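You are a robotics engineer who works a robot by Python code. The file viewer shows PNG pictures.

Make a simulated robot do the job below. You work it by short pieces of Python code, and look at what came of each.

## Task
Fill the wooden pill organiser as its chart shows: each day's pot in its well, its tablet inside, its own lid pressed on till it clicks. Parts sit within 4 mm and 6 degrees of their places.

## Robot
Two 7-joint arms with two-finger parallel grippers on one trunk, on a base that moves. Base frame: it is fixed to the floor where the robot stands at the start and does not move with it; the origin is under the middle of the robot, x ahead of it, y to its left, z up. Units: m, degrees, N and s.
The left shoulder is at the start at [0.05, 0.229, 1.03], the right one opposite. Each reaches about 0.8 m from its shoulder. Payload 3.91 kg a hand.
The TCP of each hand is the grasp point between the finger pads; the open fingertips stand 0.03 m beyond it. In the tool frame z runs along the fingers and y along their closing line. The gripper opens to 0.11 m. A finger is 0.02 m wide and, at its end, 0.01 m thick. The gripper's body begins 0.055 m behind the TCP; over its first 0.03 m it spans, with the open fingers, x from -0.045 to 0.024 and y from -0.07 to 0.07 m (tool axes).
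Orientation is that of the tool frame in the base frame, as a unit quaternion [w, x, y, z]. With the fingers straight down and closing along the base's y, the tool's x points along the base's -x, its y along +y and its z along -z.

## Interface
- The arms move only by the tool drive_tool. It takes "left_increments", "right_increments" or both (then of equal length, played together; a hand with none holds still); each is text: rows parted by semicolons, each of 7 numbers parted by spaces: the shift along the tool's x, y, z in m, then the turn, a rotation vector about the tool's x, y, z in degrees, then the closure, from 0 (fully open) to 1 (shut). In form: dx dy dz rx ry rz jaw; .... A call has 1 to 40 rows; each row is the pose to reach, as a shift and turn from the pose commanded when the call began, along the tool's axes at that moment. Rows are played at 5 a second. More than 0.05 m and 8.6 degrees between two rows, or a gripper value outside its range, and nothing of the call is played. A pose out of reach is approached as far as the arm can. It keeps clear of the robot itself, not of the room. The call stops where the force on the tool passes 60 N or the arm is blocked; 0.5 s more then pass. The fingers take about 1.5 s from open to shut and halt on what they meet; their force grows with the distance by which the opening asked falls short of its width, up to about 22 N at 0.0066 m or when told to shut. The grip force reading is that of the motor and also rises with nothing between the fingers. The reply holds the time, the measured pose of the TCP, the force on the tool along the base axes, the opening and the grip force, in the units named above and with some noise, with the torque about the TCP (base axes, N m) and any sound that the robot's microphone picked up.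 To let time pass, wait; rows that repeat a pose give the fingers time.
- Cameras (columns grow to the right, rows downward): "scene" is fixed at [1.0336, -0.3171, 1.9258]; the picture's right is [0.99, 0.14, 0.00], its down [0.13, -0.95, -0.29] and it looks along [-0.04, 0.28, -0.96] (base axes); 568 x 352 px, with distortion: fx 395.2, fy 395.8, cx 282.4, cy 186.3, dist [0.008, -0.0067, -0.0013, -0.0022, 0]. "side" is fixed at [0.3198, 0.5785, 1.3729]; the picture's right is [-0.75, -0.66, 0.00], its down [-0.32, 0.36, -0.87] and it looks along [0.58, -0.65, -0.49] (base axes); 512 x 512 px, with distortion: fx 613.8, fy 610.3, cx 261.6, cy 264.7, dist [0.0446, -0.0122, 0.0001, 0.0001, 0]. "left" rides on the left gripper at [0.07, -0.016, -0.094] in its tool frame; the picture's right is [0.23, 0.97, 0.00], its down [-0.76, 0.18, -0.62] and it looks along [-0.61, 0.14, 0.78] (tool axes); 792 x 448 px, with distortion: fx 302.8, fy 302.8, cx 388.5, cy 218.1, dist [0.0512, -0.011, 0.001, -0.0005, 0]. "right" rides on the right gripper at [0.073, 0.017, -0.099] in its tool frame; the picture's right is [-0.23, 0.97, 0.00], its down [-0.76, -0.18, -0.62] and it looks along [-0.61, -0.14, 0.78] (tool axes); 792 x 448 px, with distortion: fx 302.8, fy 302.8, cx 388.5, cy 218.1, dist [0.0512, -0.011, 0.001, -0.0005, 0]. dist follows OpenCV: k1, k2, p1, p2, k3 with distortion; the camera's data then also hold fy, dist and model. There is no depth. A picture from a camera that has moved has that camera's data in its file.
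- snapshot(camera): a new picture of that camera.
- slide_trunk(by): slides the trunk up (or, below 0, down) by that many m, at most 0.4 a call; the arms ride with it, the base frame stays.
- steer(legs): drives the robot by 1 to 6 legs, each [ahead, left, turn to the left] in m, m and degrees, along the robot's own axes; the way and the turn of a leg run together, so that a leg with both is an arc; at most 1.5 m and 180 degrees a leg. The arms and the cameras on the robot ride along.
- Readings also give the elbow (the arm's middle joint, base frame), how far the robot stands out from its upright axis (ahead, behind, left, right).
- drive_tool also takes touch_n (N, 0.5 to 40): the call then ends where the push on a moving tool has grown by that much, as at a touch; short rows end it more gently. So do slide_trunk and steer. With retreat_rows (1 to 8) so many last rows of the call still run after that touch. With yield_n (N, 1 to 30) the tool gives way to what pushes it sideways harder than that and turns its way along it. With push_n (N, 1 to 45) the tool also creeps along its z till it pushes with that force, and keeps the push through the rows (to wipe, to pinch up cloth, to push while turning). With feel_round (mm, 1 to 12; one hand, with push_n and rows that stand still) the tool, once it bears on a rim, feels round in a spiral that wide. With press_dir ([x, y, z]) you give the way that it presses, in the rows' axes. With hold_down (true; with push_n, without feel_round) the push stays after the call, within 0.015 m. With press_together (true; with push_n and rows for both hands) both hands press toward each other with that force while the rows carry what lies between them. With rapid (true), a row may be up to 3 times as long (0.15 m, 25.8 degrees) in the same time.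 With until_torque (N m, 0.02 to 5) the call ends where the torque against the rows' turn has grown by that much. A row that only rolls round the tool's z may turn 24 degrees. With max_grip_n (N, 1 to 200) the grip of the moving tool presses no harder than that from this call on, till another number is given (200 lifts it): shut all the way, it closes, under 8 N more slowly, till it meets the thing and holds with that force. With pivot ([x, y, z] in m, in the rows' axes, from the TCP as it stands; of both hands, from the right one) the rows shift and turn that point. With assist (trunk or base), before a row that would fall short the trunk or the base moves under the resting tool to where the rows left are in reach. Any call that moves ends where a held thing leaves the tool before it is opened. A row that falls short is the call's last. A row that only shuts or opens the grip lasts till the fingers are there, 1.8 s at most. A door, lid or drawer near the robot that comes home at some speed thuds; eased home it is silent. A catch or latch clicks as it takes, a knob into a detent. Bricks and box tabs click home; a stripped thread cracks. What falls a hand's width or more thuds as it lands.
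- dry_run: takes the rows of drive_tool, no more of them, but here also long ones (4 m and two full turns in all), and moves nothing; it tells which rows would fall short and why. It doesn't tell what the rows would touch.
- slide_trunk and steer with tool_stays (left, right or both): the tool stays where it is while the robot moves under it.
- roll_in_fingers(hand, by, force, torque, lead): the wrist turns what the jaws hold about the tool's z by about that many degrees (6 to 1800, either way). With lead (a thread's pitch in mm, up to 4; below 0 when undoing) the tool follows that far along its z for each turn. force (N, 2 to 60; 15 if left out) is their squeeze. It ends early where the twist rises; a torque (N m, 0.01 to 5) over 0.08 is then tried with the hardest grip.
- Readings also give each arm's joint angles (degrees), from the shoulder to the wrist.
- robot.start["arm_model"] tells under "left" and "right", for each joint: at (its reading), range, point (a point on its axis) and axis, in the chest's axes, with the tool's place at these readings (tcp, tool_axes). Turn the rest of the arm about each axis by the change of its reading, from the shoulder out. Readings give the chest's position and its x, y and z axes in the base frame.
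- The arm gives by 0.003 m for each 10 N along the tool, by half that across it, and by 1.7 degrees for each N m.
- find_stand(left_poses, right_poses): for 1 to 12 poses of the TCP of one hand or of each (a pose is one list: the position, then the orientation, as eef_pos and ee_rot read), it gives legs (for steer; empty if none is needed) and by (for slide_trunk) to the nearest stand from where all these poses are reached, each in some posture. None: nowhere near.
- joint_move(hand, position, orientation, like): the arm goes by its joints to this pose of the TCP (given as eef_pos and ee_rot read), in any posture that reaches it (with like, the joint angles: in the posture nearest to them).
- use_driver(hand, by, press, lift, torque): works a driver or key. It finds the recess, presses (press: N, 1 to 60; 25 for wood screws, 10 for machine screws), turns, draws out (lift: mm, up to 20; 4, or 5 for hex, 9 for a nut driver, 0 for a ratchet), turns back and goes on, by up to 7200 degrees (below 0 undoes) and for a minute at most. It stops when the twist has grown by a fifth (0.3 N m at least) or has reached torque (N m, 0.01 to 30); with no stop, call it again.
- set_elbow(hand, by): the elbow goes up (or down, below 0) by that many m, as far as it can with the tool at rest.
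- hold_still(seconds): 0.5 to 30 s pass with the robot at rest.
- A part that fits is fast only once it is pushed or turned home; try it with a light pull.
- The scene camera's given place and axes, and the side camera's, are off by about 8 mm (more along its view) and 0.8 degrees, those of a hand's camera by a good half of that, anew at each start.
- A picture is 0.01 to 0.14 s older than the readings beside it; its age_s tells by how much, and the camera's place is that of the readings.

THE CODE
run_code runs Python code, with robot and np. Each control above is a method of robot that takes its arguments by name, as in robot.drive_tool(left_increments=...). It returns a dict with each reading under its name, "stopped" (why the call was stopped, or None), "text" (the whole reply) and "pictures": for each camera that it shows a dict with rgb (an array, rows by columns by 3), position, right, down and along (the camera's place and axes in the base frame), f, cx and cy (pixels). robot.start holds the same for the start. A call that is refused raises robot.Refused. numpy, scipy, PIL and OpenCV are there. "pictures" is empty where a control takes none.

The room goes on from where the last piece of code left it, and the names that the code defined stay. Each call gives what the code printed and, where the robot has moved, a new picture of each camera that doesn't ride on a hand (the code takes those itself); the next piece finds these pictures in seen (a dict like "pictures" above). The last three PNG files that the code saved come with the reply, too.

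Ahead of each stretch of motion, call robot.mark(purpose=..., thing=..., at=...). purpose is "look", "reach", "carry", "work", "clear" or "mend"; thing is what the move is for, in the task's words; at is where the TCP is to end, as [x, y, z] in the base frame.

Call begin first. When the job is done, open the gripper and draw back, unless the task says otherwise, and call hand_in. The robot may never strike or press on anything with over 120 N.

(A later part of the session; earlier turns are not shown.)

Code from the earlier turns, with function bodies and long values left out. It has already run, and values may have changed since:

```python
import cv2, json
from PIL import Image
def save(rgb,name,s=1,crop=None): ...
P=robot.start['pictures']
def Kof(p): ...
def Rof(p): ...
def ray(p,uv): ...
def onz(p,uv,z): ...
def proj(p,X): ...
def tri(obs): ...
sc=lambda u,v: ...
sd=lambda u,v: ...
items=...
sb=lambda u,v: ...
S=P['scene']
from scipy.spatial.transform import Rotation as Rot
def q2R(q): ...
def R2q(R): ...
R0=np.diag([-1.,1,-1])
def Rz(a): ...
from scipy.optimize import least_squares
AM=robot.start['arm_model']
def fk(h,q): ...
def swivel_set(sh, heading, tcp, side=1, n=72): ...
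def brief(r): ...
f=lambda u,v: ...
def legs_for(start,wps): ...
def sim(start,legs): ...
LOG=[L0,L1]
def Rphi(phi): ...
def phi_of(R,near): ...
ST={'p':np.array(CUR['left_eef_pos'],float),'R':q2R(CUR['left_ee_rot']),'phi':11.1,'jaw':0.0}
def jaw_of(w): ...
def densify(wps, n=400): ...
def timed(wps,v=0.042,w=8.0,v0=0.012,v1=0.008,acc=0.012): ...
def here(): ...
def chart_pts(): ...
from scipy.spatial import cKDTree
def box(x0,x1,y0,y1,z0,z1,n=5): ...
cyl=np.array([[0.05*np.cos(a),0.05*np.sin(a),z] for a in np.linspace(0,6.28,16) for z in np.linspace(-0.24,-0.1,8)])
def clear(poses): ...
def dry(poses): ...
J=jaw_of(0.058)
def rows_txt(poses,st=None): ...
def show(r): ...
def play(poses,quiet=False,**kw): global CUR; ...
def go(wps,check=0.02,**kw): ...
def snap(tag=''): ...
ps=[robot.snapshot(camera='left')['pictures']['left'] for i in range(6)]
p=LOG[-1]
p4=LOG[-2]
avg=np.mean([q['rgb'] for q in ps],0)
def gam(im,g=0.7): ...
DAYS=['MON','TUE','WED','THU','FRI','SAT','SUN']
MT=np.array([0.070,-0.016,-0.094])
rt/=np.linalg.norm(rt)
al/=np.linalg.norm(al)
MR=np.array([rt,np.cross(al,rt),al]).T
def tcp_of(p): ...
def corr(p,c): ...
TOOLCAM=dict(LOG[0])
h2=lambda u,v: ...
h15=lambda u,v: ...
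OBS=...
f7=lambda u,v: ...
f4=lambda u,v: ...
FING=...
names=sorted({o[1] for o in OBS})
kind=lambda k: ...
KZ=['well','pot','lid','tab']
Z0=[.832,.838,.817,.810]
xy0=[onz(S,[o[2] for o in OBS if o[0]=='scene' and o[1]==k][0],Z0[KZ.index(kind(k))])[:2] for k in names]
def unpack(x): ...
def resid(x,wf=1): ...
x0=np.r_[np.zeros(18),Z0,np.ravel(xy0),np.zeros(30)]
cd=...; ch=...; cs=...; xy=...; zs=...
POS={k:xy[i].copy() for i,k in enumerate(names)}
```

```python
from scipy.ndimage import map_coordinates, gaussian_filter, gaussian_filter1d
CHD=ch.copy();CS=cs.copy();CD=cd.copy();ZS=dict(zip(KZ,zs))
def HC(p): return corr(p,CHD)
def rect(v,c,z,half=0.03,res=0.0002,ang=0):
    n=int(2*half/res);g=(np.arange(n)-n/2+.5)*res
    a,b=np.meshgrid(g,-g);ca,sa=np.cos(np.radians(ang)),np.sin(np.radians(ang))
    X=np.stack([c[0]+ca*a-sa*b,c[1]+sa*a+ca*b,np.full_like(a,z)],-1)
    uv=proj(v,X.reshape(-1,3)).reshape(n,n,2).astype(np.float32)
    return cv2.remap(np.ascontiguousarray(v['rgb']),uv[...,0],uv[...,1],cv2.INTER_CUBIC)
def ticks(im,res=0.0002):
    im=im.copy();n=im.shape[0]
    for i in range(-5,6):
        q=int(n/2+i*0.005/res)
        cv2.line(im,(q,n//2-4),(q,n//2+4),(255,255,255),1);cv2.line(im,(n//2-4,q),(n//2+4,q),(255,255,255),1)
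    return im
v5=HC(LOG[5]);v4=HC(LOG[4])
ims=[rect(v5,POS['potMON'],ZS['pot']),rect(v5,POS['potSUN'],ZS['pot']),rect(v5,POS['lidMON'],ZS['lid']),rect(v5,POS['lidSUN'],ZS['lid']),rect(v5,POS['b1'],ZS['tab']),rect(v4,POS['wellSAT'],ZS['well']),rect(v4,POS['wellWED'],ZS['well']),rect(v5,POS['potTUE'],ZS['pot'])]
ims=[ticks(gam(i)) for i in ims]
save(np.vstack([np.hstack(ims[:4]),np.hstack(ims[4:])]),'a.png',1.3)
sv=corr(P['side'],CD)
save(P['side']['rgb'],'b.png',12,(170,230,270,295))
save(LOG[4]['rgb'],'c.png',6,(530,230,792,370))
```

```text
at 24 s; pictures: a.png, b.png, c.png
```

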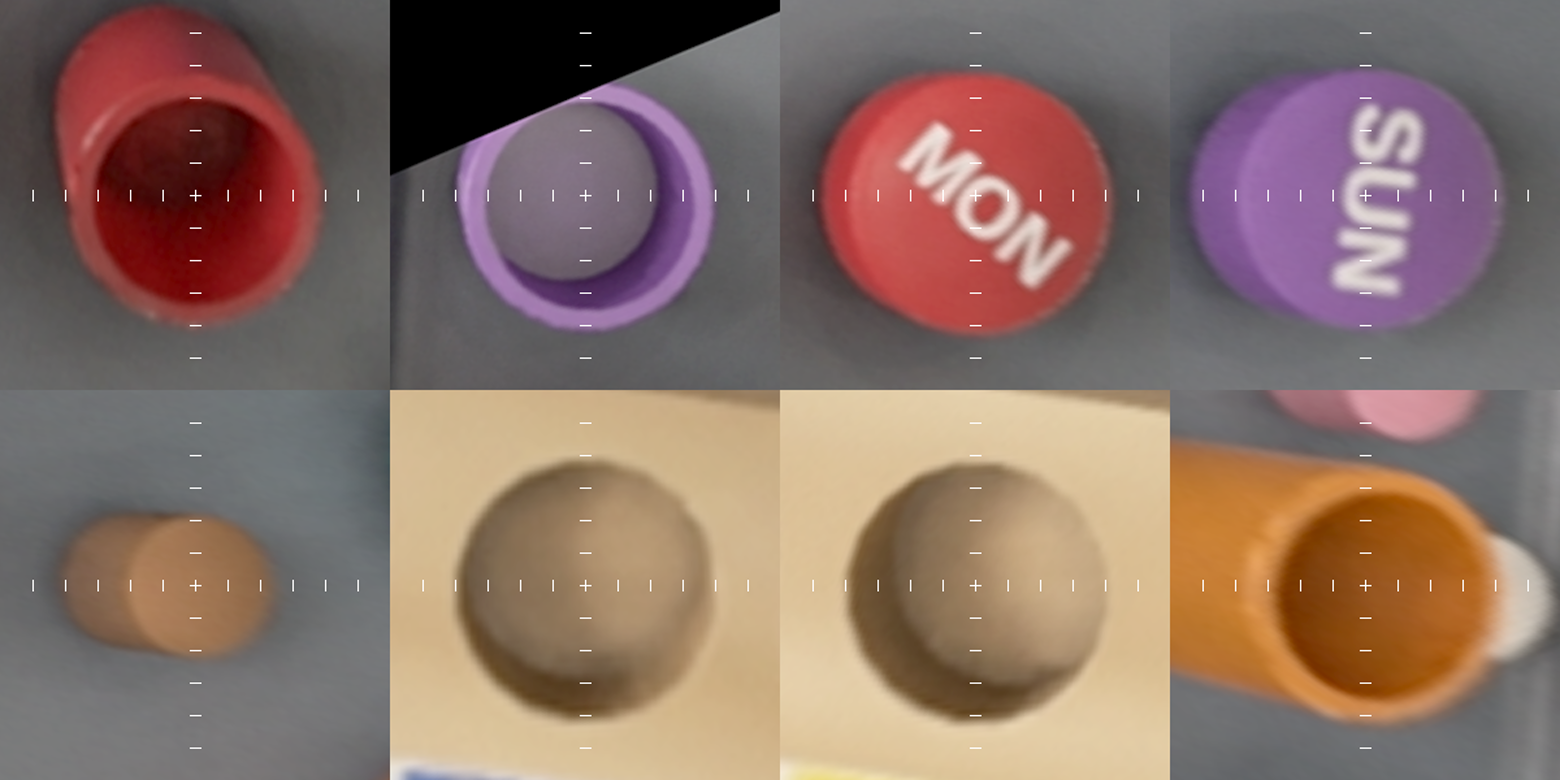

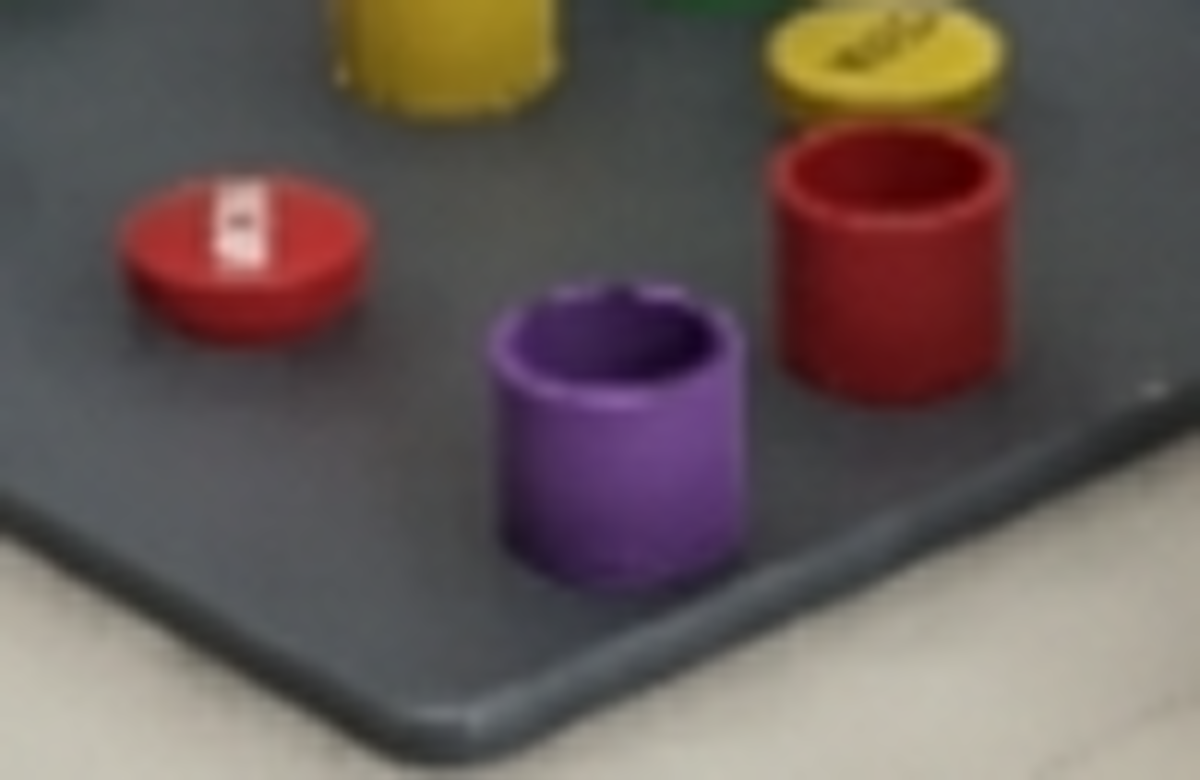

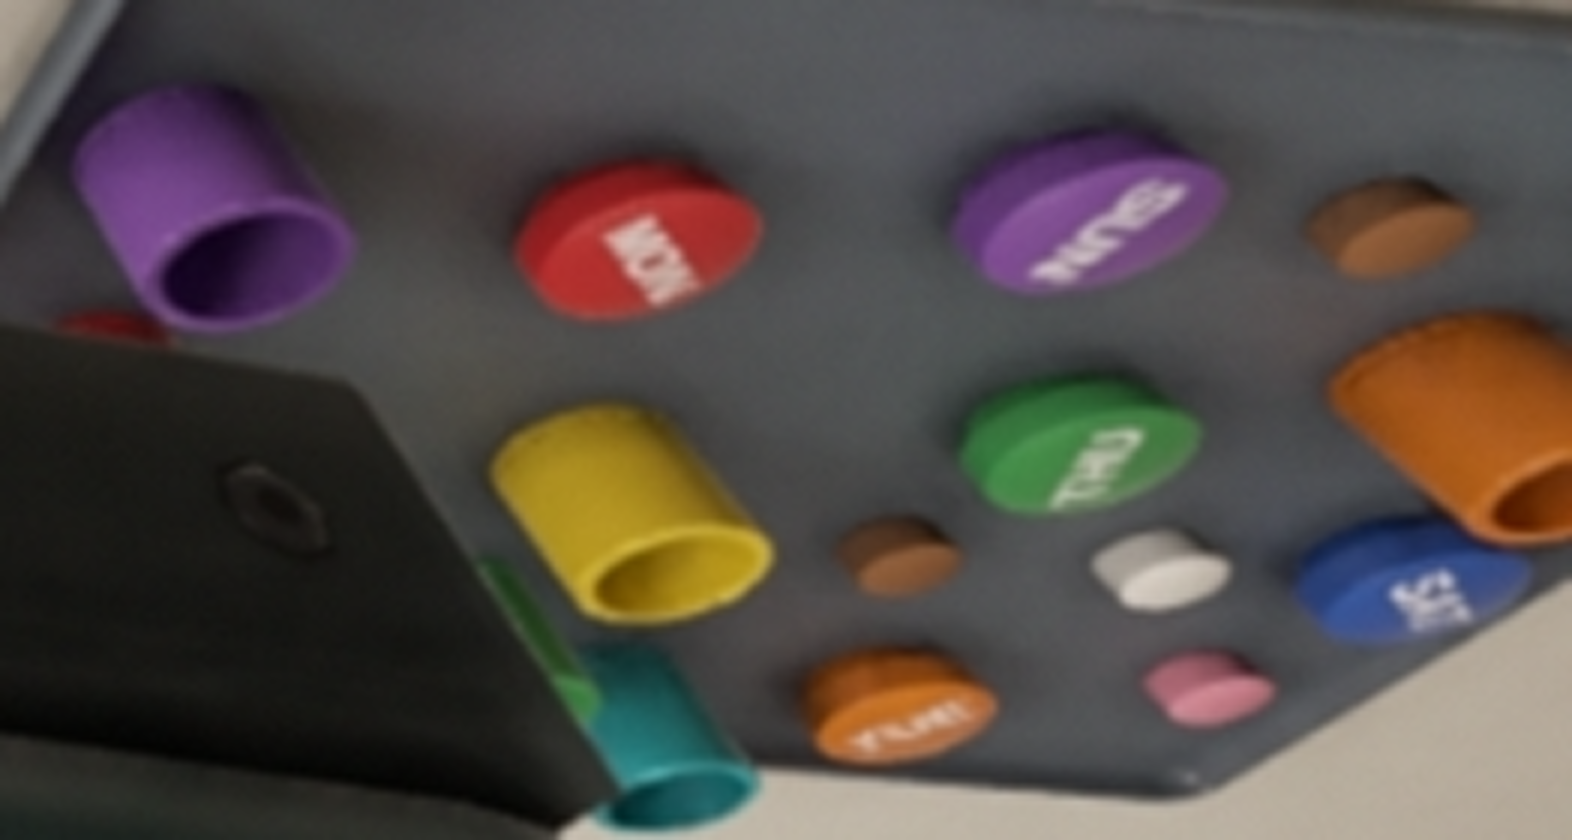

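```python
G=dict(zw=ZS['well'],rw=.020,zp=ZS['pot'],rpi=.016,rpo=.019,zt=.8045,zl=ZS['lid'],rl=.020,zf=ZS['lid']-.006,ztab=ZS['tab'],rt=.011)
BODY=np.array([(60,448),(60,270),(98,235),(150,212),(160,219),(592,287),(640,362),(760,448)])
def gmask(w):
    m=np.zeros((448,792),np.uint8);cv2.fillPoly(m,[BODY.astype(np.int32)],1);cv2.fillPoly(m,[np.array([(0,448),(0,370),(95,298),(100,448)],np.int32)],1)
    T=HC(TOOLCAM)
    for s in(-1,1):
        for (t,z0,z1) in((.011,-.06,.031),(.018,-.06,.006)):
            pts=proj(T,[[x,s*y,z] for x in(-.0105,.0105) for y in(w/2-.0005,w/2+t) for z in(z0,z1)])
            cv2.fillConvexPoly(m,cv2.convexHull(pts.astype(np.int32)),1)
    return cv2.dilate(m,np.ones((5,5),np.uint8))
for l,w in zip(LOG[:4],[.11]*4): l['w']=w
def edges(v,c,z,r,part='all',rng=2.5,n=72,mask=None,thr=4,sign=0):
    a=np.linspace(0,2*np.pi,n,endpoint=False);u=np.stack([np.cos(a),np.sin(a),0*a],1)
    C=np.array([c[0],c[1],z]);X=C+r*u;d=X-v['position'];dh=np.linalg.norm(d[:,:2],axis=1);f=(d[:,:2]*u[:,:2]).sum(1)/np.linalg.norm(d,axis=1)
    keep={'all':f>-9,'far':f>0.03,'near':f<-0.06}[part]
    uv=proj(v,X);t=proj(v,X+1e-4*np.cross([0,0,1],u))-uv;nr=np.stack([t[:,1],-t[:,0]],1);nr/=np.linalg.norm(nr,axis=1)[:,None]
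    nr*=np.sign((nr*(proj(v,X+1e-4*u)-uv)).sum(1))[:,None]
    H,W=v['rgb'].shape[:2];keep&=(uv[:,0]>4)&(uv[:,0]<W-5)&(uv[:,1]>4)&(uv[:,1]<H-5)&((X-v['position'])@np.array(v['along'])>0.02)
    if mask is not None: keep&=mask[np.clip(uv[:,1].astype(int),0,H-1),np.clip(uv[:,0].astype(int),0,W-1)]==0
    uv,nr=uv[keep],nr[keep]
    if not len(uv): return np.zeros((0,2))
    s=np.arange(-rng-2,rng+2.01,.1);tn=np.stack([-nr[:,1],nr[:,0]],1);pr=0
    im=v['rgb'].astype(float)
    for o in(-.7,0,.7):
        q=uv[:,None]+s[None,:,None]*nr[:,None]+o*tn[:,None]
        pr=pr+np.stack([map_coordinates(im[...,k],[q[...,1],q[...,0]],order=1,mode='nearest') for k in range(3)],-1)/3
    g=gaussian_filter1d(pr,6,axis=1,order=1)*10;gm=np.linalg.norm(g,axis=2)
    if sign: gm=gm*(np.sign(g.sum(2))==sign)
    gm[:,np.abs(s)>rng]=0;i=gm.argmax(1);ok=(gm.max(1)>thr)&(np.abs(s[i])<rng-.15)
    return (uv+s[i][:,None]*nr)[ok]
CIRC={'well':[('zw','rw','all')],'pot':[('zp','rpi','all'),('zp','rpo','far'),('zt','rpo','near')],'lid':[('zl','rl','far'),('zf','rl','near')],'tab':[('ztab','rt','far'),('zt','rt','near')]}
def norm_pts(p,uv): return np.c_[cv2.undistortPoints(np.array(uv,float).reshape(-1,1,2),Kof(p),np.array(p['dist'],float)).reshape(-1,2),np.ones(len(uv))]
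def circ_res(v,N,c,z,r):
    # residual in pixels of normalized rays N against a level circle
    R=Rof(v);o=np.array(v['position']);D=N@R.T;t=(z-o[2])/D[:,2];X=o[:2]+D[:,:2]*t[:,None]-c;d=np.linalg.norm(X,axis=1);u=X/d[:,None]
    g=[(u*(R[:2,k][None]-D[:,:2]*(R[2,k]/D[:,2])[:,None])).sum(1)*t for k in(0,1)]
    return (d-r)/np.hypot(*g)*v['f']
def overlay(v,E,name,s=2,crop=None):
    im=cv2.resize(gam(v['rgb']),None,fx=s,fy=s,interpolation=cv2.INTER_CUBIC)
    for uv in E:
        for u in uv: cv2.circle(im,(int((u[0]+.5)*s),int((u[1]+.5)*s)),1,(0,255,0),-1)
    if crop: im=im[crop[1]*s:crop[3]*s,crop[0]*s:crop[2]*s]
    Image.fromarray(im).save(name)
PV={i:np.zeros(6) for i in range(60)}
def view(i): return corr(S,CS) if i=='scene' else corr(P['side'],CD) if i=='side' else HC(corr(LOG[i],PV.setdefault(i,np.zeros(6))))
VIS={'scene':names,'side':[n for n in names if n not in('w1','potFRI','lidWED','w3','lidSAT')],1:['wellMON','wellTUE'],2:['well'+d for d in DAYS],3:['well'+d for d in DAYS],
 4:['well'+d for d in DAYS]+['potSUN','lidMON','lidSUN','b1','potWED','lidTHU','b2','w2','lidTUE','p2'],5:['potSUN','potMON','lidMON','lidSUN','b1','lidWED','potWED','lidTHU','potTUE','b2','w2','lidSAT','p1','lidFRI']}
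def collect(rng):
    E=[]
    for i,ks in VIS.items():
        v=view(i);m=None if isinstance(i,str) else gmask(LOG[i]['w'])
        for k in ks:
            for zk,rk,part in CIRC[kind(k)]:
                if isinstance(i,str) and rk=='rpi': continue
                rr=min(rng,1.6) if rk in('rpi','rpo') and zk=='zp' else rng
                uv=edges(v,POS[k],G[zk],G[rk],part,rr,n=24 if isinstance(i,str) else 48,mask=m)
                if len(uv)>2: E.append((i,k,zk,rk,uv,norm_pts(v,uv)))
    return E
GK=list(G)
def BA(E,wf=1,sp=.0006,sr=.001):
    global CHD,CS,CD
    hv=[i for i in VIS if not isinstance(i,str)];nn=len(names)
    def un(x): return x[:6],x[6:12],x[12:18],dict(zip(GK,x[18:18+len(GK)])),x[18+len(GK):18+len(GK)+2*nn].reshape(-1,2),x[18+len(GK)+2*nn:].reshape(-1,6)
    def res(x):
        ch,cs,cd,g,xy,pv=un(x);V={'scene':corr(S,cs),'side':corr(P['side'],cd)}
        for j,i in enumerate(hv): V[i]=corr(corr(LOG[i],pv[j]),ch)
        o=[]
        for i,k,zk,rk,uv,N in E:
            e=circ_res(V[i],N,xy[names.index(k)],g[zk],g[rk])/0.4; o.append(np.sign(e)*np.sqrt(np.log1p(e*e))*0.5)
        T=corr(TOOLCAM,ch);o.append(((proj(T,[f[0] for f in FING])-[f[1] for f in FING])*wf).ravel())
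        o+=[ch/np.r_[.004,.004,.01,[.008]*3],cs/np.r_[.01,.01,.02,[.014]*3],cd/np.r_[.01,.01,.02,[.014]*3],(pv/np.r_[[sp]*3,[sr]*3]).ravel()]
        return np.concatenate(o)
    x0=np.r_[CHD,CS,CD,[G[k] for k in GK],np.ravel([POS[k] for k in names]),np.ravel([PV[i] for i in hv])]
    s=least_squares(res,x0,x_scale=1e-3,max_nfev=12)
    ch,cs,cd,g,xy,pv=un(s.x);CHD,CS,CD=ch,cs,cd;G.update(g)
    for j,k in enumerate(names): POS[k]=xy[j].copy()
    for j,i in enumerate(hv): PV[i]=pv[j].copy()
    sdv=np.sqrt(np.diag(np.linalg.inv(s.jac.T@s.jac)))
    print('cost',s.cost,'n',len(s.fun),'cam in tool',HC(TOOLCAM)['position'],CHD,'sd',sdv[:6]);print({k:round(v,4) for k,v in G.items()});print(pv)
import time;t0=time.time()
for rng in(3,2,1.5): E=collect(rng);BA(E)
print(time.time()-t0,{k:POS[k].round(4).tolist() for k in names})
overlay(LOG[5],[e[4] for e in E if e[0]==5],'a.png',3,(280,0,792,330));overlay(LOG[4],[e[4] for e in E if e[0]==4],'b.png',2)
```

```text
cost 185.72605537545334 n 3169 cam in tool [ 0.0763 -0.015  -0.1073] [ 0.0024  0.0036 -0.014   0.0024  0.0043  0.0018] sd [0.0003 0.0003 0.0006 0.0012 0.001  0.0013]
{'zw': np.float64(0.8245), 'rw': np.float64(0.0199), 'zp': np.float64(0.8372), 'rpi': np.float64(0.016), 'rpo': np.float64(0.0191), 'zt': np.float64(0.8042), 'zl': np.float64(0.8179), 'rl': np.float64(0.0198), 'zf': np.float64(0.8095), 'ztab': np.float64(0.813), 'rt': np.float64(0.0104)}
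[[ 0.0001 -0.0002  0.      0.0002  0.0001  0.0003]
 [ 0.0005 -0.0004  0.0001  0.0004  0.0008 -0.0002]
 [ 0.0001  0.0003 -0.0002 -0.0004  0.0004 -0.0002]
 [-0.0003 -0.     -0.0005  0.0004 -0.0006  0.0007]
 [ 0.     -0.0002  0.0001 -0.0002 -0.0004 -0.0004]]
cost 124.92437584334117 n 3225 cam in tool [ 0.0762 -0.015  -0.1072] [ 0.0024  0.0037 -0.014   0.0028  0.0041  0.0016] sd [0.0002 0.0003 0.0006 0.0011 0.001  0.0013]
{'zw': np.float64(0.8244), 'rw': np.float64(0.0199), 'zp': np.float64(0.837), 'rpi': np.float64(0.0161), 'rpo': np.float64(0.0191), 'zt': np.float64(0.8039), 'zl': np.float64(0.8177), 'rl': np.float64(0.0198), 'zf': np.float64(0.8093), 'ztab': np.float64(0.8128), 'rt': np.float64(0.0103)}
[[ 0.0001 -0.0002  0.      0.0002  0.0002  0.0003]
 [ 0.0005 -0.0004  0.0001  0.0003  0.0008 -0.0002]
 [ 0.0002  0.0003 -0.0002 -0.0005  0.0005 -0.0003]
 [-0.0003 -0.0001 -0.0004  0.0004 -0.0005  0.0007]
 [ 0.0001 -0.0002  0.0001 -0.0001 -0.0006 -0.0005]]
cost 115.62062646780156 n 3244 cam in tool [ 0.0762 -0.015  -0.1072] [ 0.0024  0.0037 -0.014   0.0028  0.0042  0.0016] sd [0.0002 0.0003 0.0006 0.0011 0.001  0.0013]
{'zw': np.float64(0.8243), 'rw': np.float64(0.0199), 'zp': np.float64(0.837), 'rpi': np.float64(0.0161), 'rpo': np.float64(0.0191), 'zt': np.float64(0.8039), 'zl': np.float64(0.8177), 'rl': np.float64(0.0198), 'zf': np.float64(0.8093), 'ztab': np.float64(0.8128), 'rt': np.float64(0.0103)}
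[[ 0.0001 -0.0002  0.      0.0002  0.0002  0.0003]
 [ 0.0005 -0.0004  0.0001  0.0003  0.0008 -0.0002]
 [ 0.0002  0.0003 -0.0002 -0.0005  0.0004 -0.0003]
 [-0.0003 -0.0001 -0.0005  0.0004 -0.0005  0.0008]
 [ 0.0001 -0.0002  0.0001 -0.0001 -0.0006 -0.0005]]
136.4418556690216 {'b1': [1.2852, -0.1335], 'b2': [1.2612, -0.2559], 'lidFRI': [1.3443, -0.1132], 'lidMON': [1.1294, -0.1419], 'lidSAT': [1.3817, -0.2519], 'lidSUN': [1.2138, -0.1281], 'lidTHU': [1.2656, -0.2041], 'lidTUE': [1.2966, -0.3187], 'lidWED': [1.0986, -0.2632], 'p1': [1.3907, -0.1521], 'p2': [1.3792, -0.31], 'potFRI': [1.2222, -0.3288], 'potMON': [1.0392, -0.2006], 'potSAT': [1.0194, -0.307], 'potSUN': [1.0307, -0.1291], 'potTHU': [1.1653, -0.2882], 'potTUE': [1.3388, -0.181], 'potWED': [1.1693, -0.2263], 'w1': [1.216, -0.266], 'w2': [1.3281, -0.2573], 'w3': [1.403, -0.1906], 'wellFRI': [0.7527, 0.0055], 'wellMON': [0.5479, 0.036], 'wellSAT': [0.8039, -0.0022], 'wellSUN': [0.8553, -0.0099], 'wellTHU': [0.7014, 0.0132], 'wellTUE': [0.5991, 0.0285], 'wellWED': [0.6502, 0.0208]}
at 24 s; pictures: a.png, b.png
```

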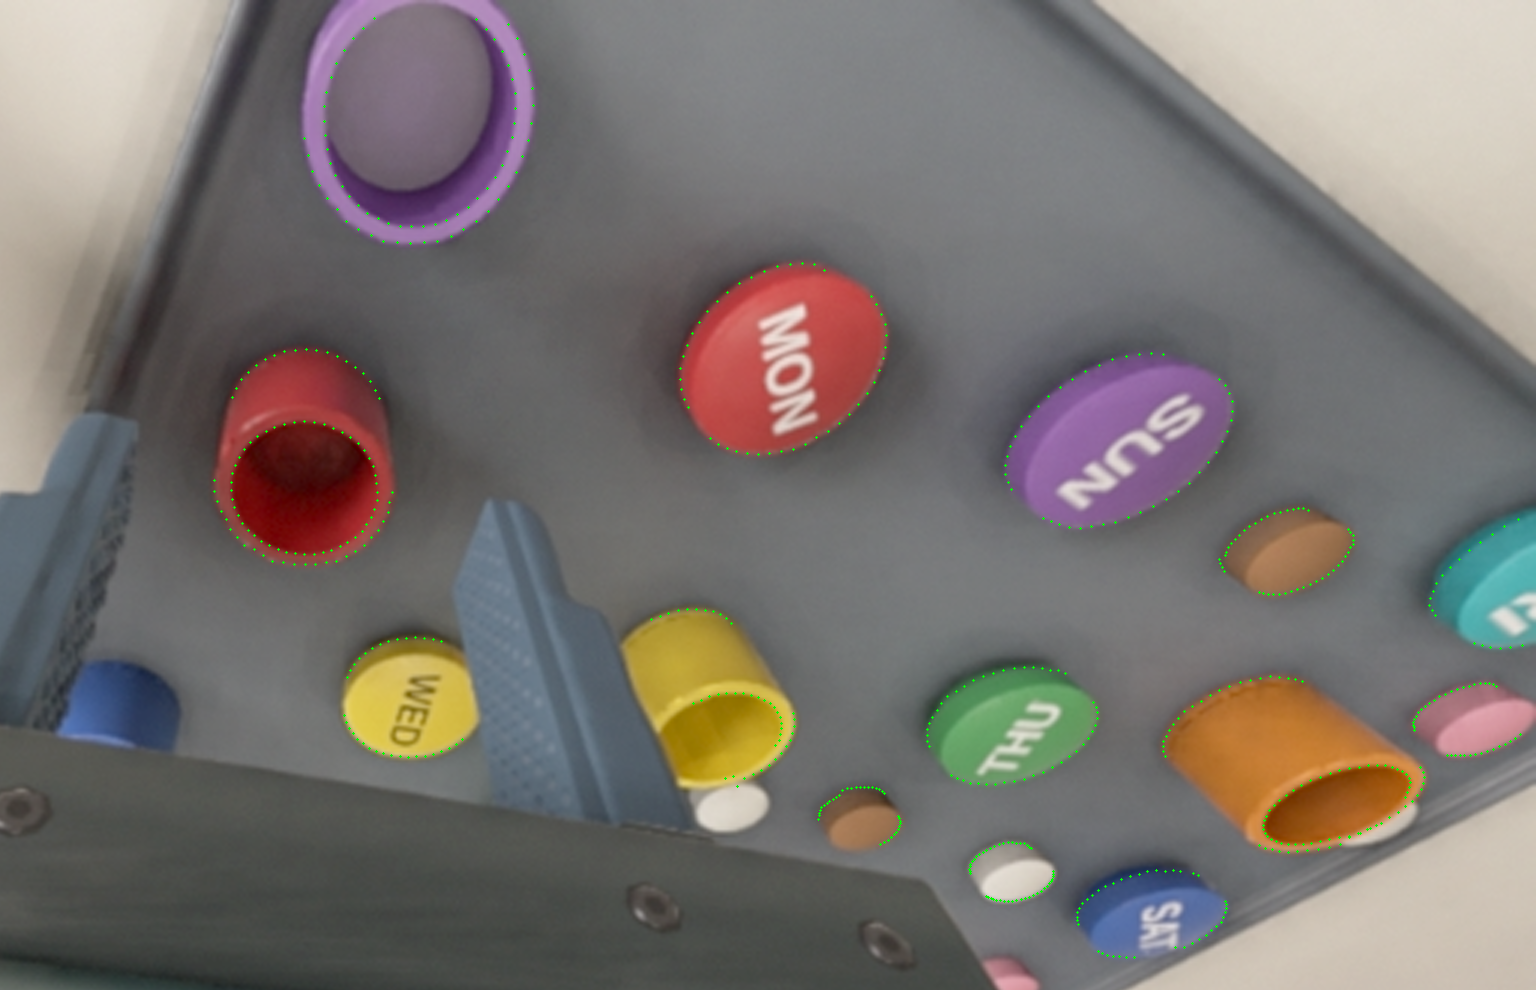

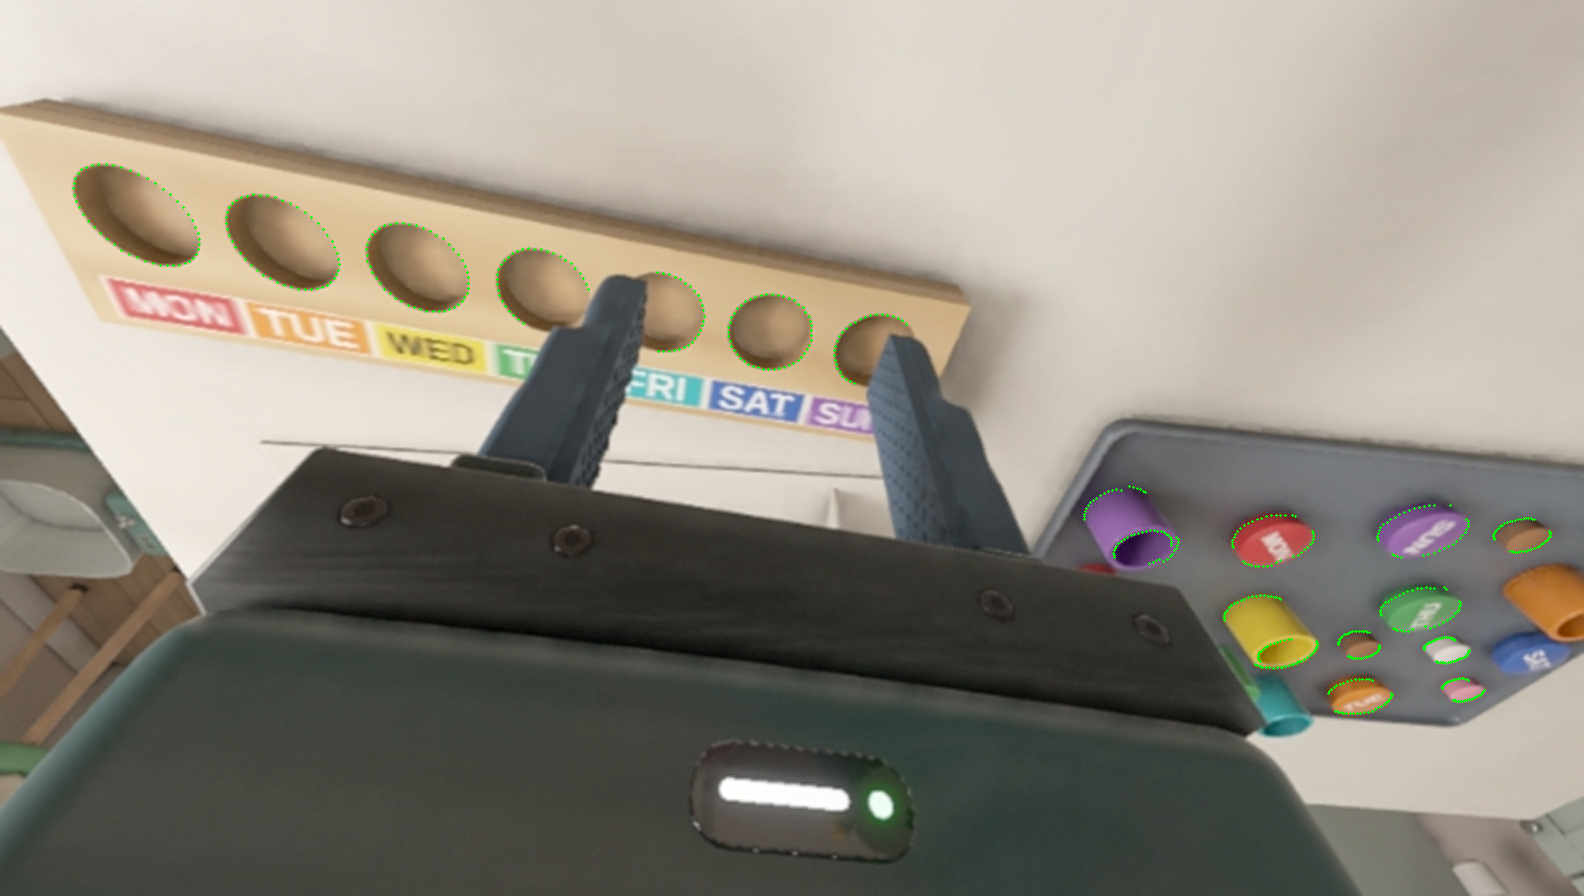

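```python
Sv,Dv=view('scene'),view('side')
c1=tri([(Sv,sb(1030,474)),(Dv,(274,149))]);print(c1)
c2=onz(Sv,sb(95,322),c1[0][2]);c0=onz(Sv,sb(1020,840),0.803);c3=onz(Sv,sb(270,720),0.803);print(c0,c2,c3,onz(view(5),h2(425,402),0.803))
CH=np.array([c0,c1[0],c2,c3]);CT=cKDTree(chart_pts())
HP=np.vstack([box(-.045,.024,-.07,.07,-.11,-.055),box(.05,.105,-.042,.01,-.135,-.075),box(-.01,.01,-.045,.045,-.055,.03),cyl])
v=view(4)
for d in('MON','TUE','WED'):
    uv=edges(v,POS['well'+d],G['zw']-.0125,G['rw'],'far',3,48,thr=2);X=np.array([onz(v,u,G['zw'])[:2] for u in uv]);ok=np.linalg.norm(X-POS['well'+d],axis=1)<.017
    N=norm_pts(v,uv[ok]);s=least_squares(lambda z:circ_res(v,N,POS['well'+d],z[0],G['rw']),[.812],loss='soft_l1',f_scale=.3,x_scale=1e-3);print(d,ok.sum(),s.x)
def err_now(p=None):
    p=p or LOG[-1];t,R=tcp_of(p);return t-p['cmd']['p']
def fit_item(v,k,c0,g=None,mask=None,rngs=(4,2.5,1.5),circ=None):
    g=g or G;c=np.array(c0,float);circ=circ or CIRC[kind(k)]
    for rng in rngs:
        E=[(zk,rk,edges(v,c,g[zk],g[rk],part,rng,n=72,mask=mask)) for zk,rk,part in circ];E=[(a,b,uv,norm_pts(v,uv)) for a,b,uv in E if len(uv)>2]
        f=lambda c:np.concatenate([circ_res(v,N,c,g[a],g[b]) for a,b,uv,N in E])
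        s=least_squares(f,c,loss='cauchy',f_scale=.4,x_scale=1e-3);c=s.x
    return c,np.median(np.abs(s.fun)),len(s.fun),[e[2] for e in E]
c,m,n,E=fit_item(HC(LOG[5]),'potMON',POS['potMON'],mask=gmask(.0586));print(c,m,n)
e=err_now();print('e',e)
def grasp(c,z,phi,wclose,**kw):
    e=err_now();t=np.array([c[0],c[1],z])-e;h=here()
    mid=[t[0],t[1],t[2]+0.55*(h[2]-t[2]),phi,h[4]]
    pl=timed([h,mid,[*t,phi,h[4]]],v=0.02,v0=.008,v1=.003,acc=.005)
    pl=np.vstack([pl,[*t,phi,h[4]],[*t,phi,jaw_of(wclose)],[*t,phi,jaw_of(wclose)]])
    assert clear(pl)>0.015,clear(pl)
    d=dry(pl);assert 'every row' in d,d
    return play(pl,**kw)
robot.mark(purpose='reach',thing='Monday pot',at=[float(c[0]),float(c[1]),0.853])
r=grasp(c,0.853,100,0.030)
p=snap('gMON');print(tcp_of(p)[0],err_now());save(gam(p['rgb']),'a.png',4,(250,60,530,280))
```

```text
(array([ 0.9302, -0.1535,  1.061 ]), [np.float64(0.0026032783805810993), np.float64(0.002603278380581082)])
[ 0.9289 -0.3019  0.803 ] [ 0.5128 -0.1395  1.061 ] [ 0.513  -0.2929  0.803 ] [ 0.9292 -0.3057  0.803 ]
MON 14 [0.8126]
TUE 13 [0.8129]
WED 15 [0.8127]
[ 1.0393 -0.2007] 0.11569939423799723 139
e [-0.0017 -0.0001  0.0027]
t 26.4 stop None pos [ 1.0403 -0.1987  0.8515] err mm [-0.7  2.   1.2] roterr [-0.16 -0.01  0.14] F [0.1, 0.3, -0.3] w 0.0378 g 21.9
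   q [93.7, 119.5, -115.3, 100.7, -96.3, 68.7, -108.2] elbow [1.2761, -0.05, 1.1526] chest [1.0943, 0.4317, 1.17]
   ++ left_mean force [-0.07, 0.08, -0.02]
   ++ right_mean force [-0.04, 0.03, 0.15]
   ++ left joints allow a turn about the tool's z of [60.0, -280.0]
[ 1.0405 -0.2012  0.8516] [-0.0005 -0.0006  0.0013]
at 26 s; pictures: scene, side, a.png
```

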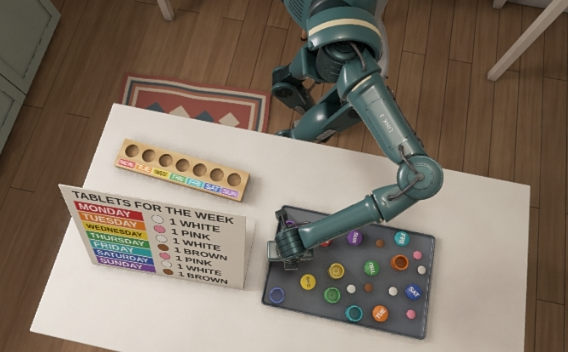

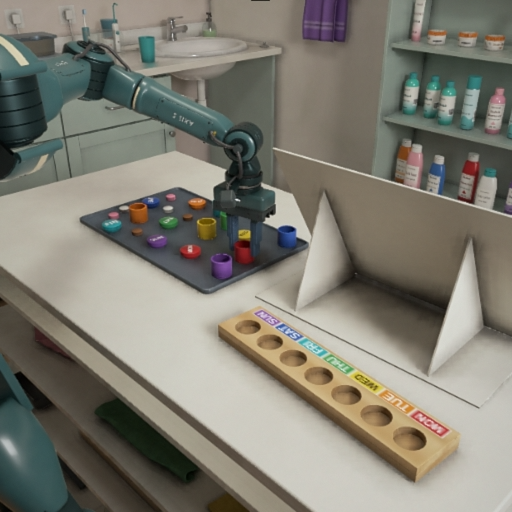

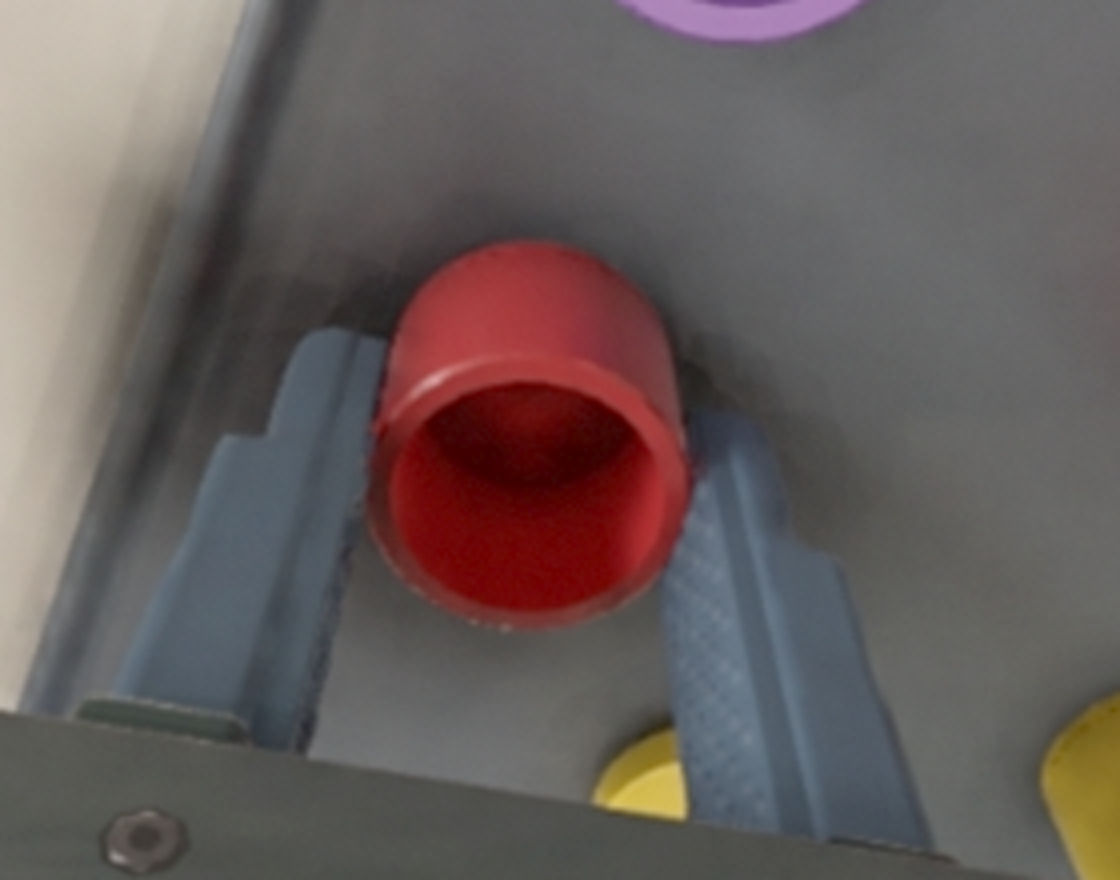

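```python
G['zb']=0.8127
def toolview(p):
    T=HC(TOOLCAM);v=dict(p);v.update(position=R0@T['position'],right=R0@T['right'],down=R0@T['down'],along=R0@T['along']);return v
def inhand(p,k,ztop,free_z=False):
    # returns the part's centre in tool axes (x,y) and its top's tool z
    v=toolview(p);kd=kind(k);top={'pot':'zp','lid':'zl','tab':'ztab'}[kd];m=gmask(p['w'])
    c=np.zeros(3);c[2]=-ztop-G[top]
    for rng in(5,3,1.5):
        E=[(zk,rk,edges(v,c[:2],G[zk]+c[2],G[rk],part,min(rng,2.5) if rk=='rpo' and zk=='zp' else rng,n=96,mask=m)) for zk,rk,part in CIRC[kd]];E=[(a,b,uv,norm_pts(v,uv)) for a,b,uv in E if len(uv)>2]
        z0=c[2]
        f=lambda c:np.concatenate([circ_res(v,N,c[:2],G[a]+c[2],G[b]) for a,b,uv,N in E]+[[(c[2]-z0)*(1 if free_z else 1e5)]])
        s=least_squares(f,c,loss='cauchy' if free_z else 'soft_l1',f_scale=.4,x_scale=1e-3);c=s.x
    return np.array([-c[0],c[1],-(c[2]+G[top])]),np.median(np.abs(s.fun)),[e[2] for e in E]
zt_=tcp_of(p)[0][2]-G['zp']
for fz in(False,True): ih,m,E=inhand(p,'potMON',zt_,fz);print(ih,m)
WR=np.array([POS['well'+d] for d in DAYS]);A_=np.c_[np.ones(7),np.arange(7)];co=np.linalg.lstsq(A_,WR,rcond=None)[0];WELL={d:(A_@co)[i] for i,d in enumerate(DAYS)};print((WR-A_@co)*1e3,np.degrees(np.arctan2(co[1,1],co[1,0])),np.linalg.norm(co[1]))
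PW=171.5
robot.mark(purpose='carry',thing='Monday pot',at=[*map(float,WELL['MON']),0.860])
h=here();j=h[4];w=WELL['MON']
r=go([[h[0],h[1]+.002,.885,100,j],[1.04,-.14,.915,105,j],[0.985,-.05,.92,125,j],[.86,.005,.915,160,j],[.65,.025,.905,PW,j],[w[0]+.012,w[1],.892,PW,j],[w[0],w[1],.879,PW,j]],v1=.003,acc=.008)
p=snap('pMON');print(tcp_of(p)[0],err_now());save(gam(p['rgb']),'a.png',2)
```

```text
[ 0.0006 -0.0001  0.0147] 0.27572389181095586
[ 0.0003 -0.0001  0.0152] 0.2038989313087016
[[ 0.0761 -0.0756]
 [ 0.0431  0.0203]
 [-0.0574  0.0385]
 [-0.092   0.0427]
 [-0.065   0.0333]
 [-0.0368  0.0036]
 [ 0.1319 -0.0627]] -8.499037840573191 0.05180034457570104
t 31.1 stop None pos [0.5482 0.0362 0.8793] err mm [0.4 0.1 0.3] roterr [0.01 0.11 0.24] F [-1.0, 0.6, -0.9] w 0.0378 g 21.8
   q [85.2, 28.5, -103.4, 48.1, -82.6, 75.4, -0.3] elbow [0.8367, 0.0148, 1.1395] chest [1.0938, 0.4316, 1.17]
   ++ left joints allow a turn about the tool's z of [170.0, -170.0]
[0.5489 0.0343 0.8799] [ 0.0011 -0.0018  0.0009]
at 31 s; pictures: scene, side, a.png
```

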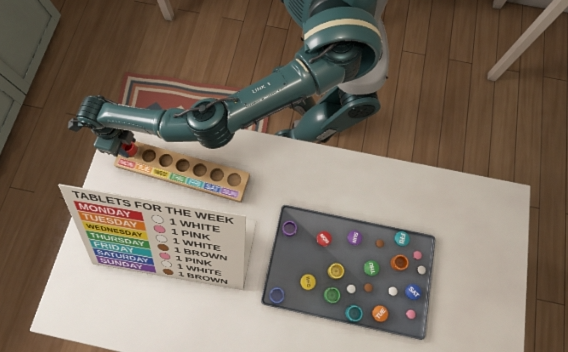

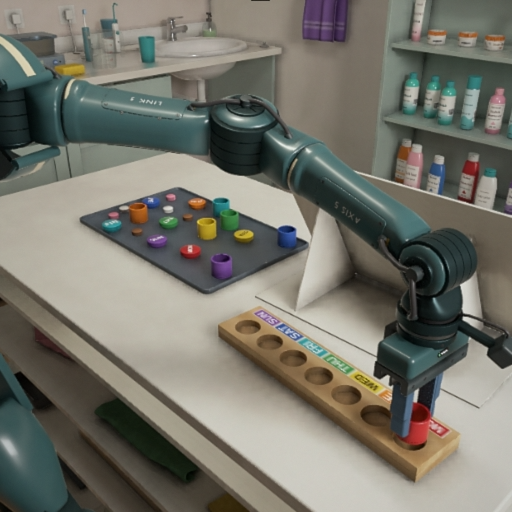

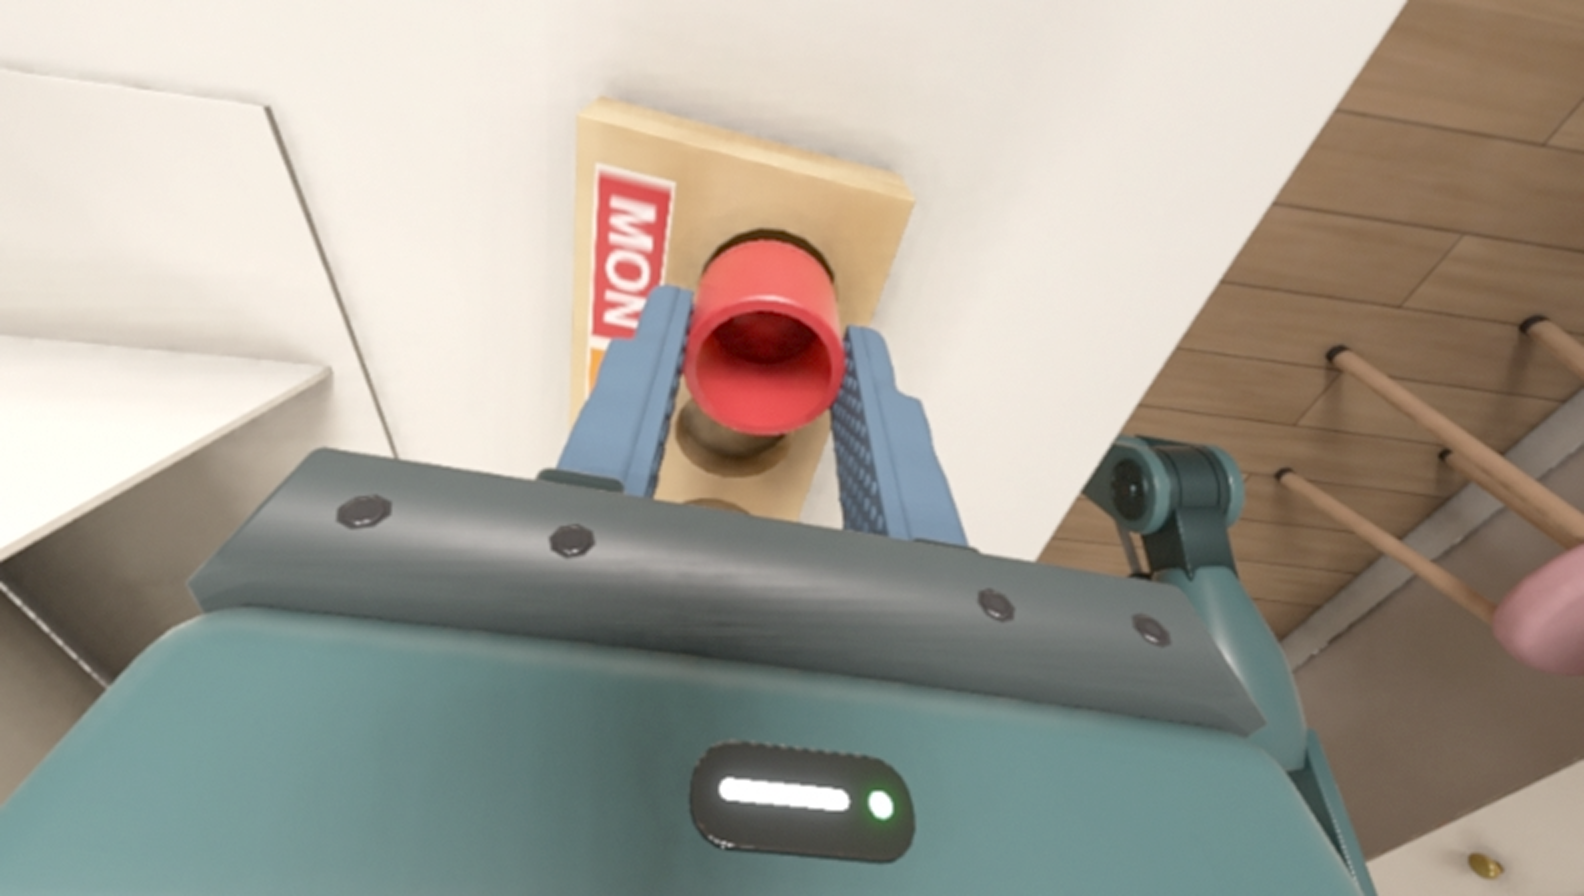

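```python
def held_mask(p,k,ih):
    m=gmask(p['w']);T=HC(TOOLCAM);kd=kind(k)
    r,hh={'pot':(G['rpo'],G['zp']-G['zt']),'lid':(G['rl'],G['zl']-G['zf']),'tab':(G['rt'],G['ztab']-G['zt'])}[kd]
    a=np.linspace(0,6.283,40);pts=[[ih[0]+r*np.cos(t),ih[1]+r*np.sin(t),ih[2]+z] for t in a for z in(0,hh)]
    m2=np.zeros_like(m);cv2.fillConvexPoly(m2,cv2.convexHull(np.round(proj(T,pts)).astype(np.int32)),1)
    return m|cv2.dilate(m2,np.ones((5,5),np.uint8))
def fit_wells(p,days,mask,free_z=False,rngs=(3,2,1.5),c0=(0,0,0)):
    v=HC(p);c=np.array(c0,float)
    for rng in rngs:
        E=[(d,edges(v,WELL[d]+c[:2],G['zw']+c[2],G['rw'],'all',rng,n=120,mask=mask,sign=1)) for d in days];E=[(d,uv,norm_pts(v,uv)) for d,uv in E if len(uv)>2]
        f=lambda c:np.concatenate([circ_res(v,N,WELL[d]+c[:2],G['zw']+c[2],G['rw']) for d,uv,N in E]+[[c[2]*(100 if free_z else 1e4)]])
        s=least_squares(f,c,loss='soft_l1',f_scale=.3,x_scale=1e-3);c=s.x
    return c,np.median(np.abs(s.fun)),[e[1] for e in E]
ih,m,E1=inhand(p,'potMON',0.015,True);print(ih,m)
mk=held_mask(p,'potMON',ih)
for fz in(False,True):
    for ds in(['MON'],['MON','TUE','WED']):
        c,m,E=fit_wells(p,ds,mk,fz);print(fz,ds,c,m,[len(e) for e in E])
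t,R=tcp_of(p);print('pot centre',t+R@(ih+[0,0,.033]),'well',WELL['MON']+c[:2])
overlay(p,E+E1,'a.png',6,(300,90,470,270))
```

```text
[0.0007 0.     0.0145] 0.24569553245053635
False ['MON'] [ 0.0008 -0.0013  0.    ] 0.09861318496510346 [42]
False ['MON', 'TUE', 'WED'] [ 0.0008 -0.0013 -0.0002] 0.15005870024177329 [42, 57]
True ['MON'] [ 0.0007 -0.0013  0.0004] 0.09445739419570294 [42]
True ['MON', 'TUE', 'WED'] [ 0.001  -0.0013 -0.0006] 0.09900737929210905 [42, 58]
pot centre [0.5481 0.0345 0.8324] well [0.5488 0.0348]
at 31 s; pictures: a.png
```

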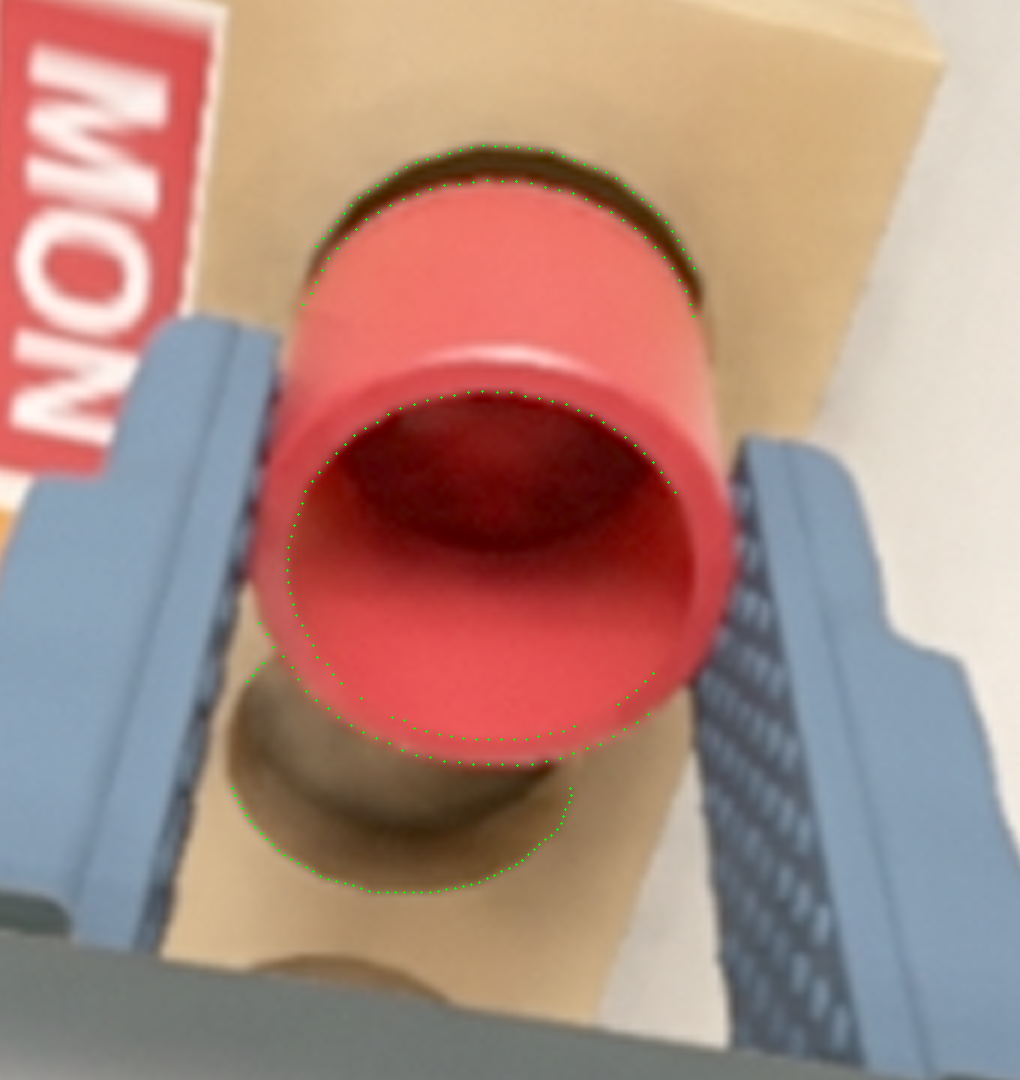

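```python
def lower(dxy,steps,**kw):
    h=np.array(here());z=np.cumsum(steps);pl=[]
    for i,zz in enumerate(z):
        f=min(1,(i+1)/2);pl.append([h[0]+f*dxy[0],h[1]+f*dxy[1],h[2]-zz,h[3],h[4]])
    return pl
pl=lower([.0007,.0003],np.array([1.5,2.5,2.5,2.5,3,3,2,1.5,1,.7,.5,0,0])*1e-3)
r=play(pl,touch_n=4)
p=snap('sMON');print(tcp_of(p)[0],ST['p']);ih2,m,E1=inhand(p,'potMON',0.015,True);print(ih2)
save(gam(p['rgb']),'a.png',5,(280,80,490,260))
```

```text
t 33.8 stop None pos [0.5483 0.0375 0.8602] err mm [-0.2  1.1  1.9] roterr [0.   0.   0.24] F [-0.1, -0.4, 2.1] w 0.0378 g 22.1
   q [83.2, 27.5, -103.5, 46.3, -82.8, 73.8, -0.8] elbow [0.8375, 0.0214, 1.1314] chest [1.094, 0.4317, 1.1701]
   ++ left_mean force [-0.24, 0.41, 2.62]
   ++ right_mean force [0.35, -0.01, 0.48]
   ++ left joints allow a turn about the tool's z of [170.0, -170.0]
[0.5484 0.037  0.861 ] [0.5485 0.0364 0.8583]
[0.0001 0.0001 0.0153]
at 34 s; pictures: scene, side, a.png
```

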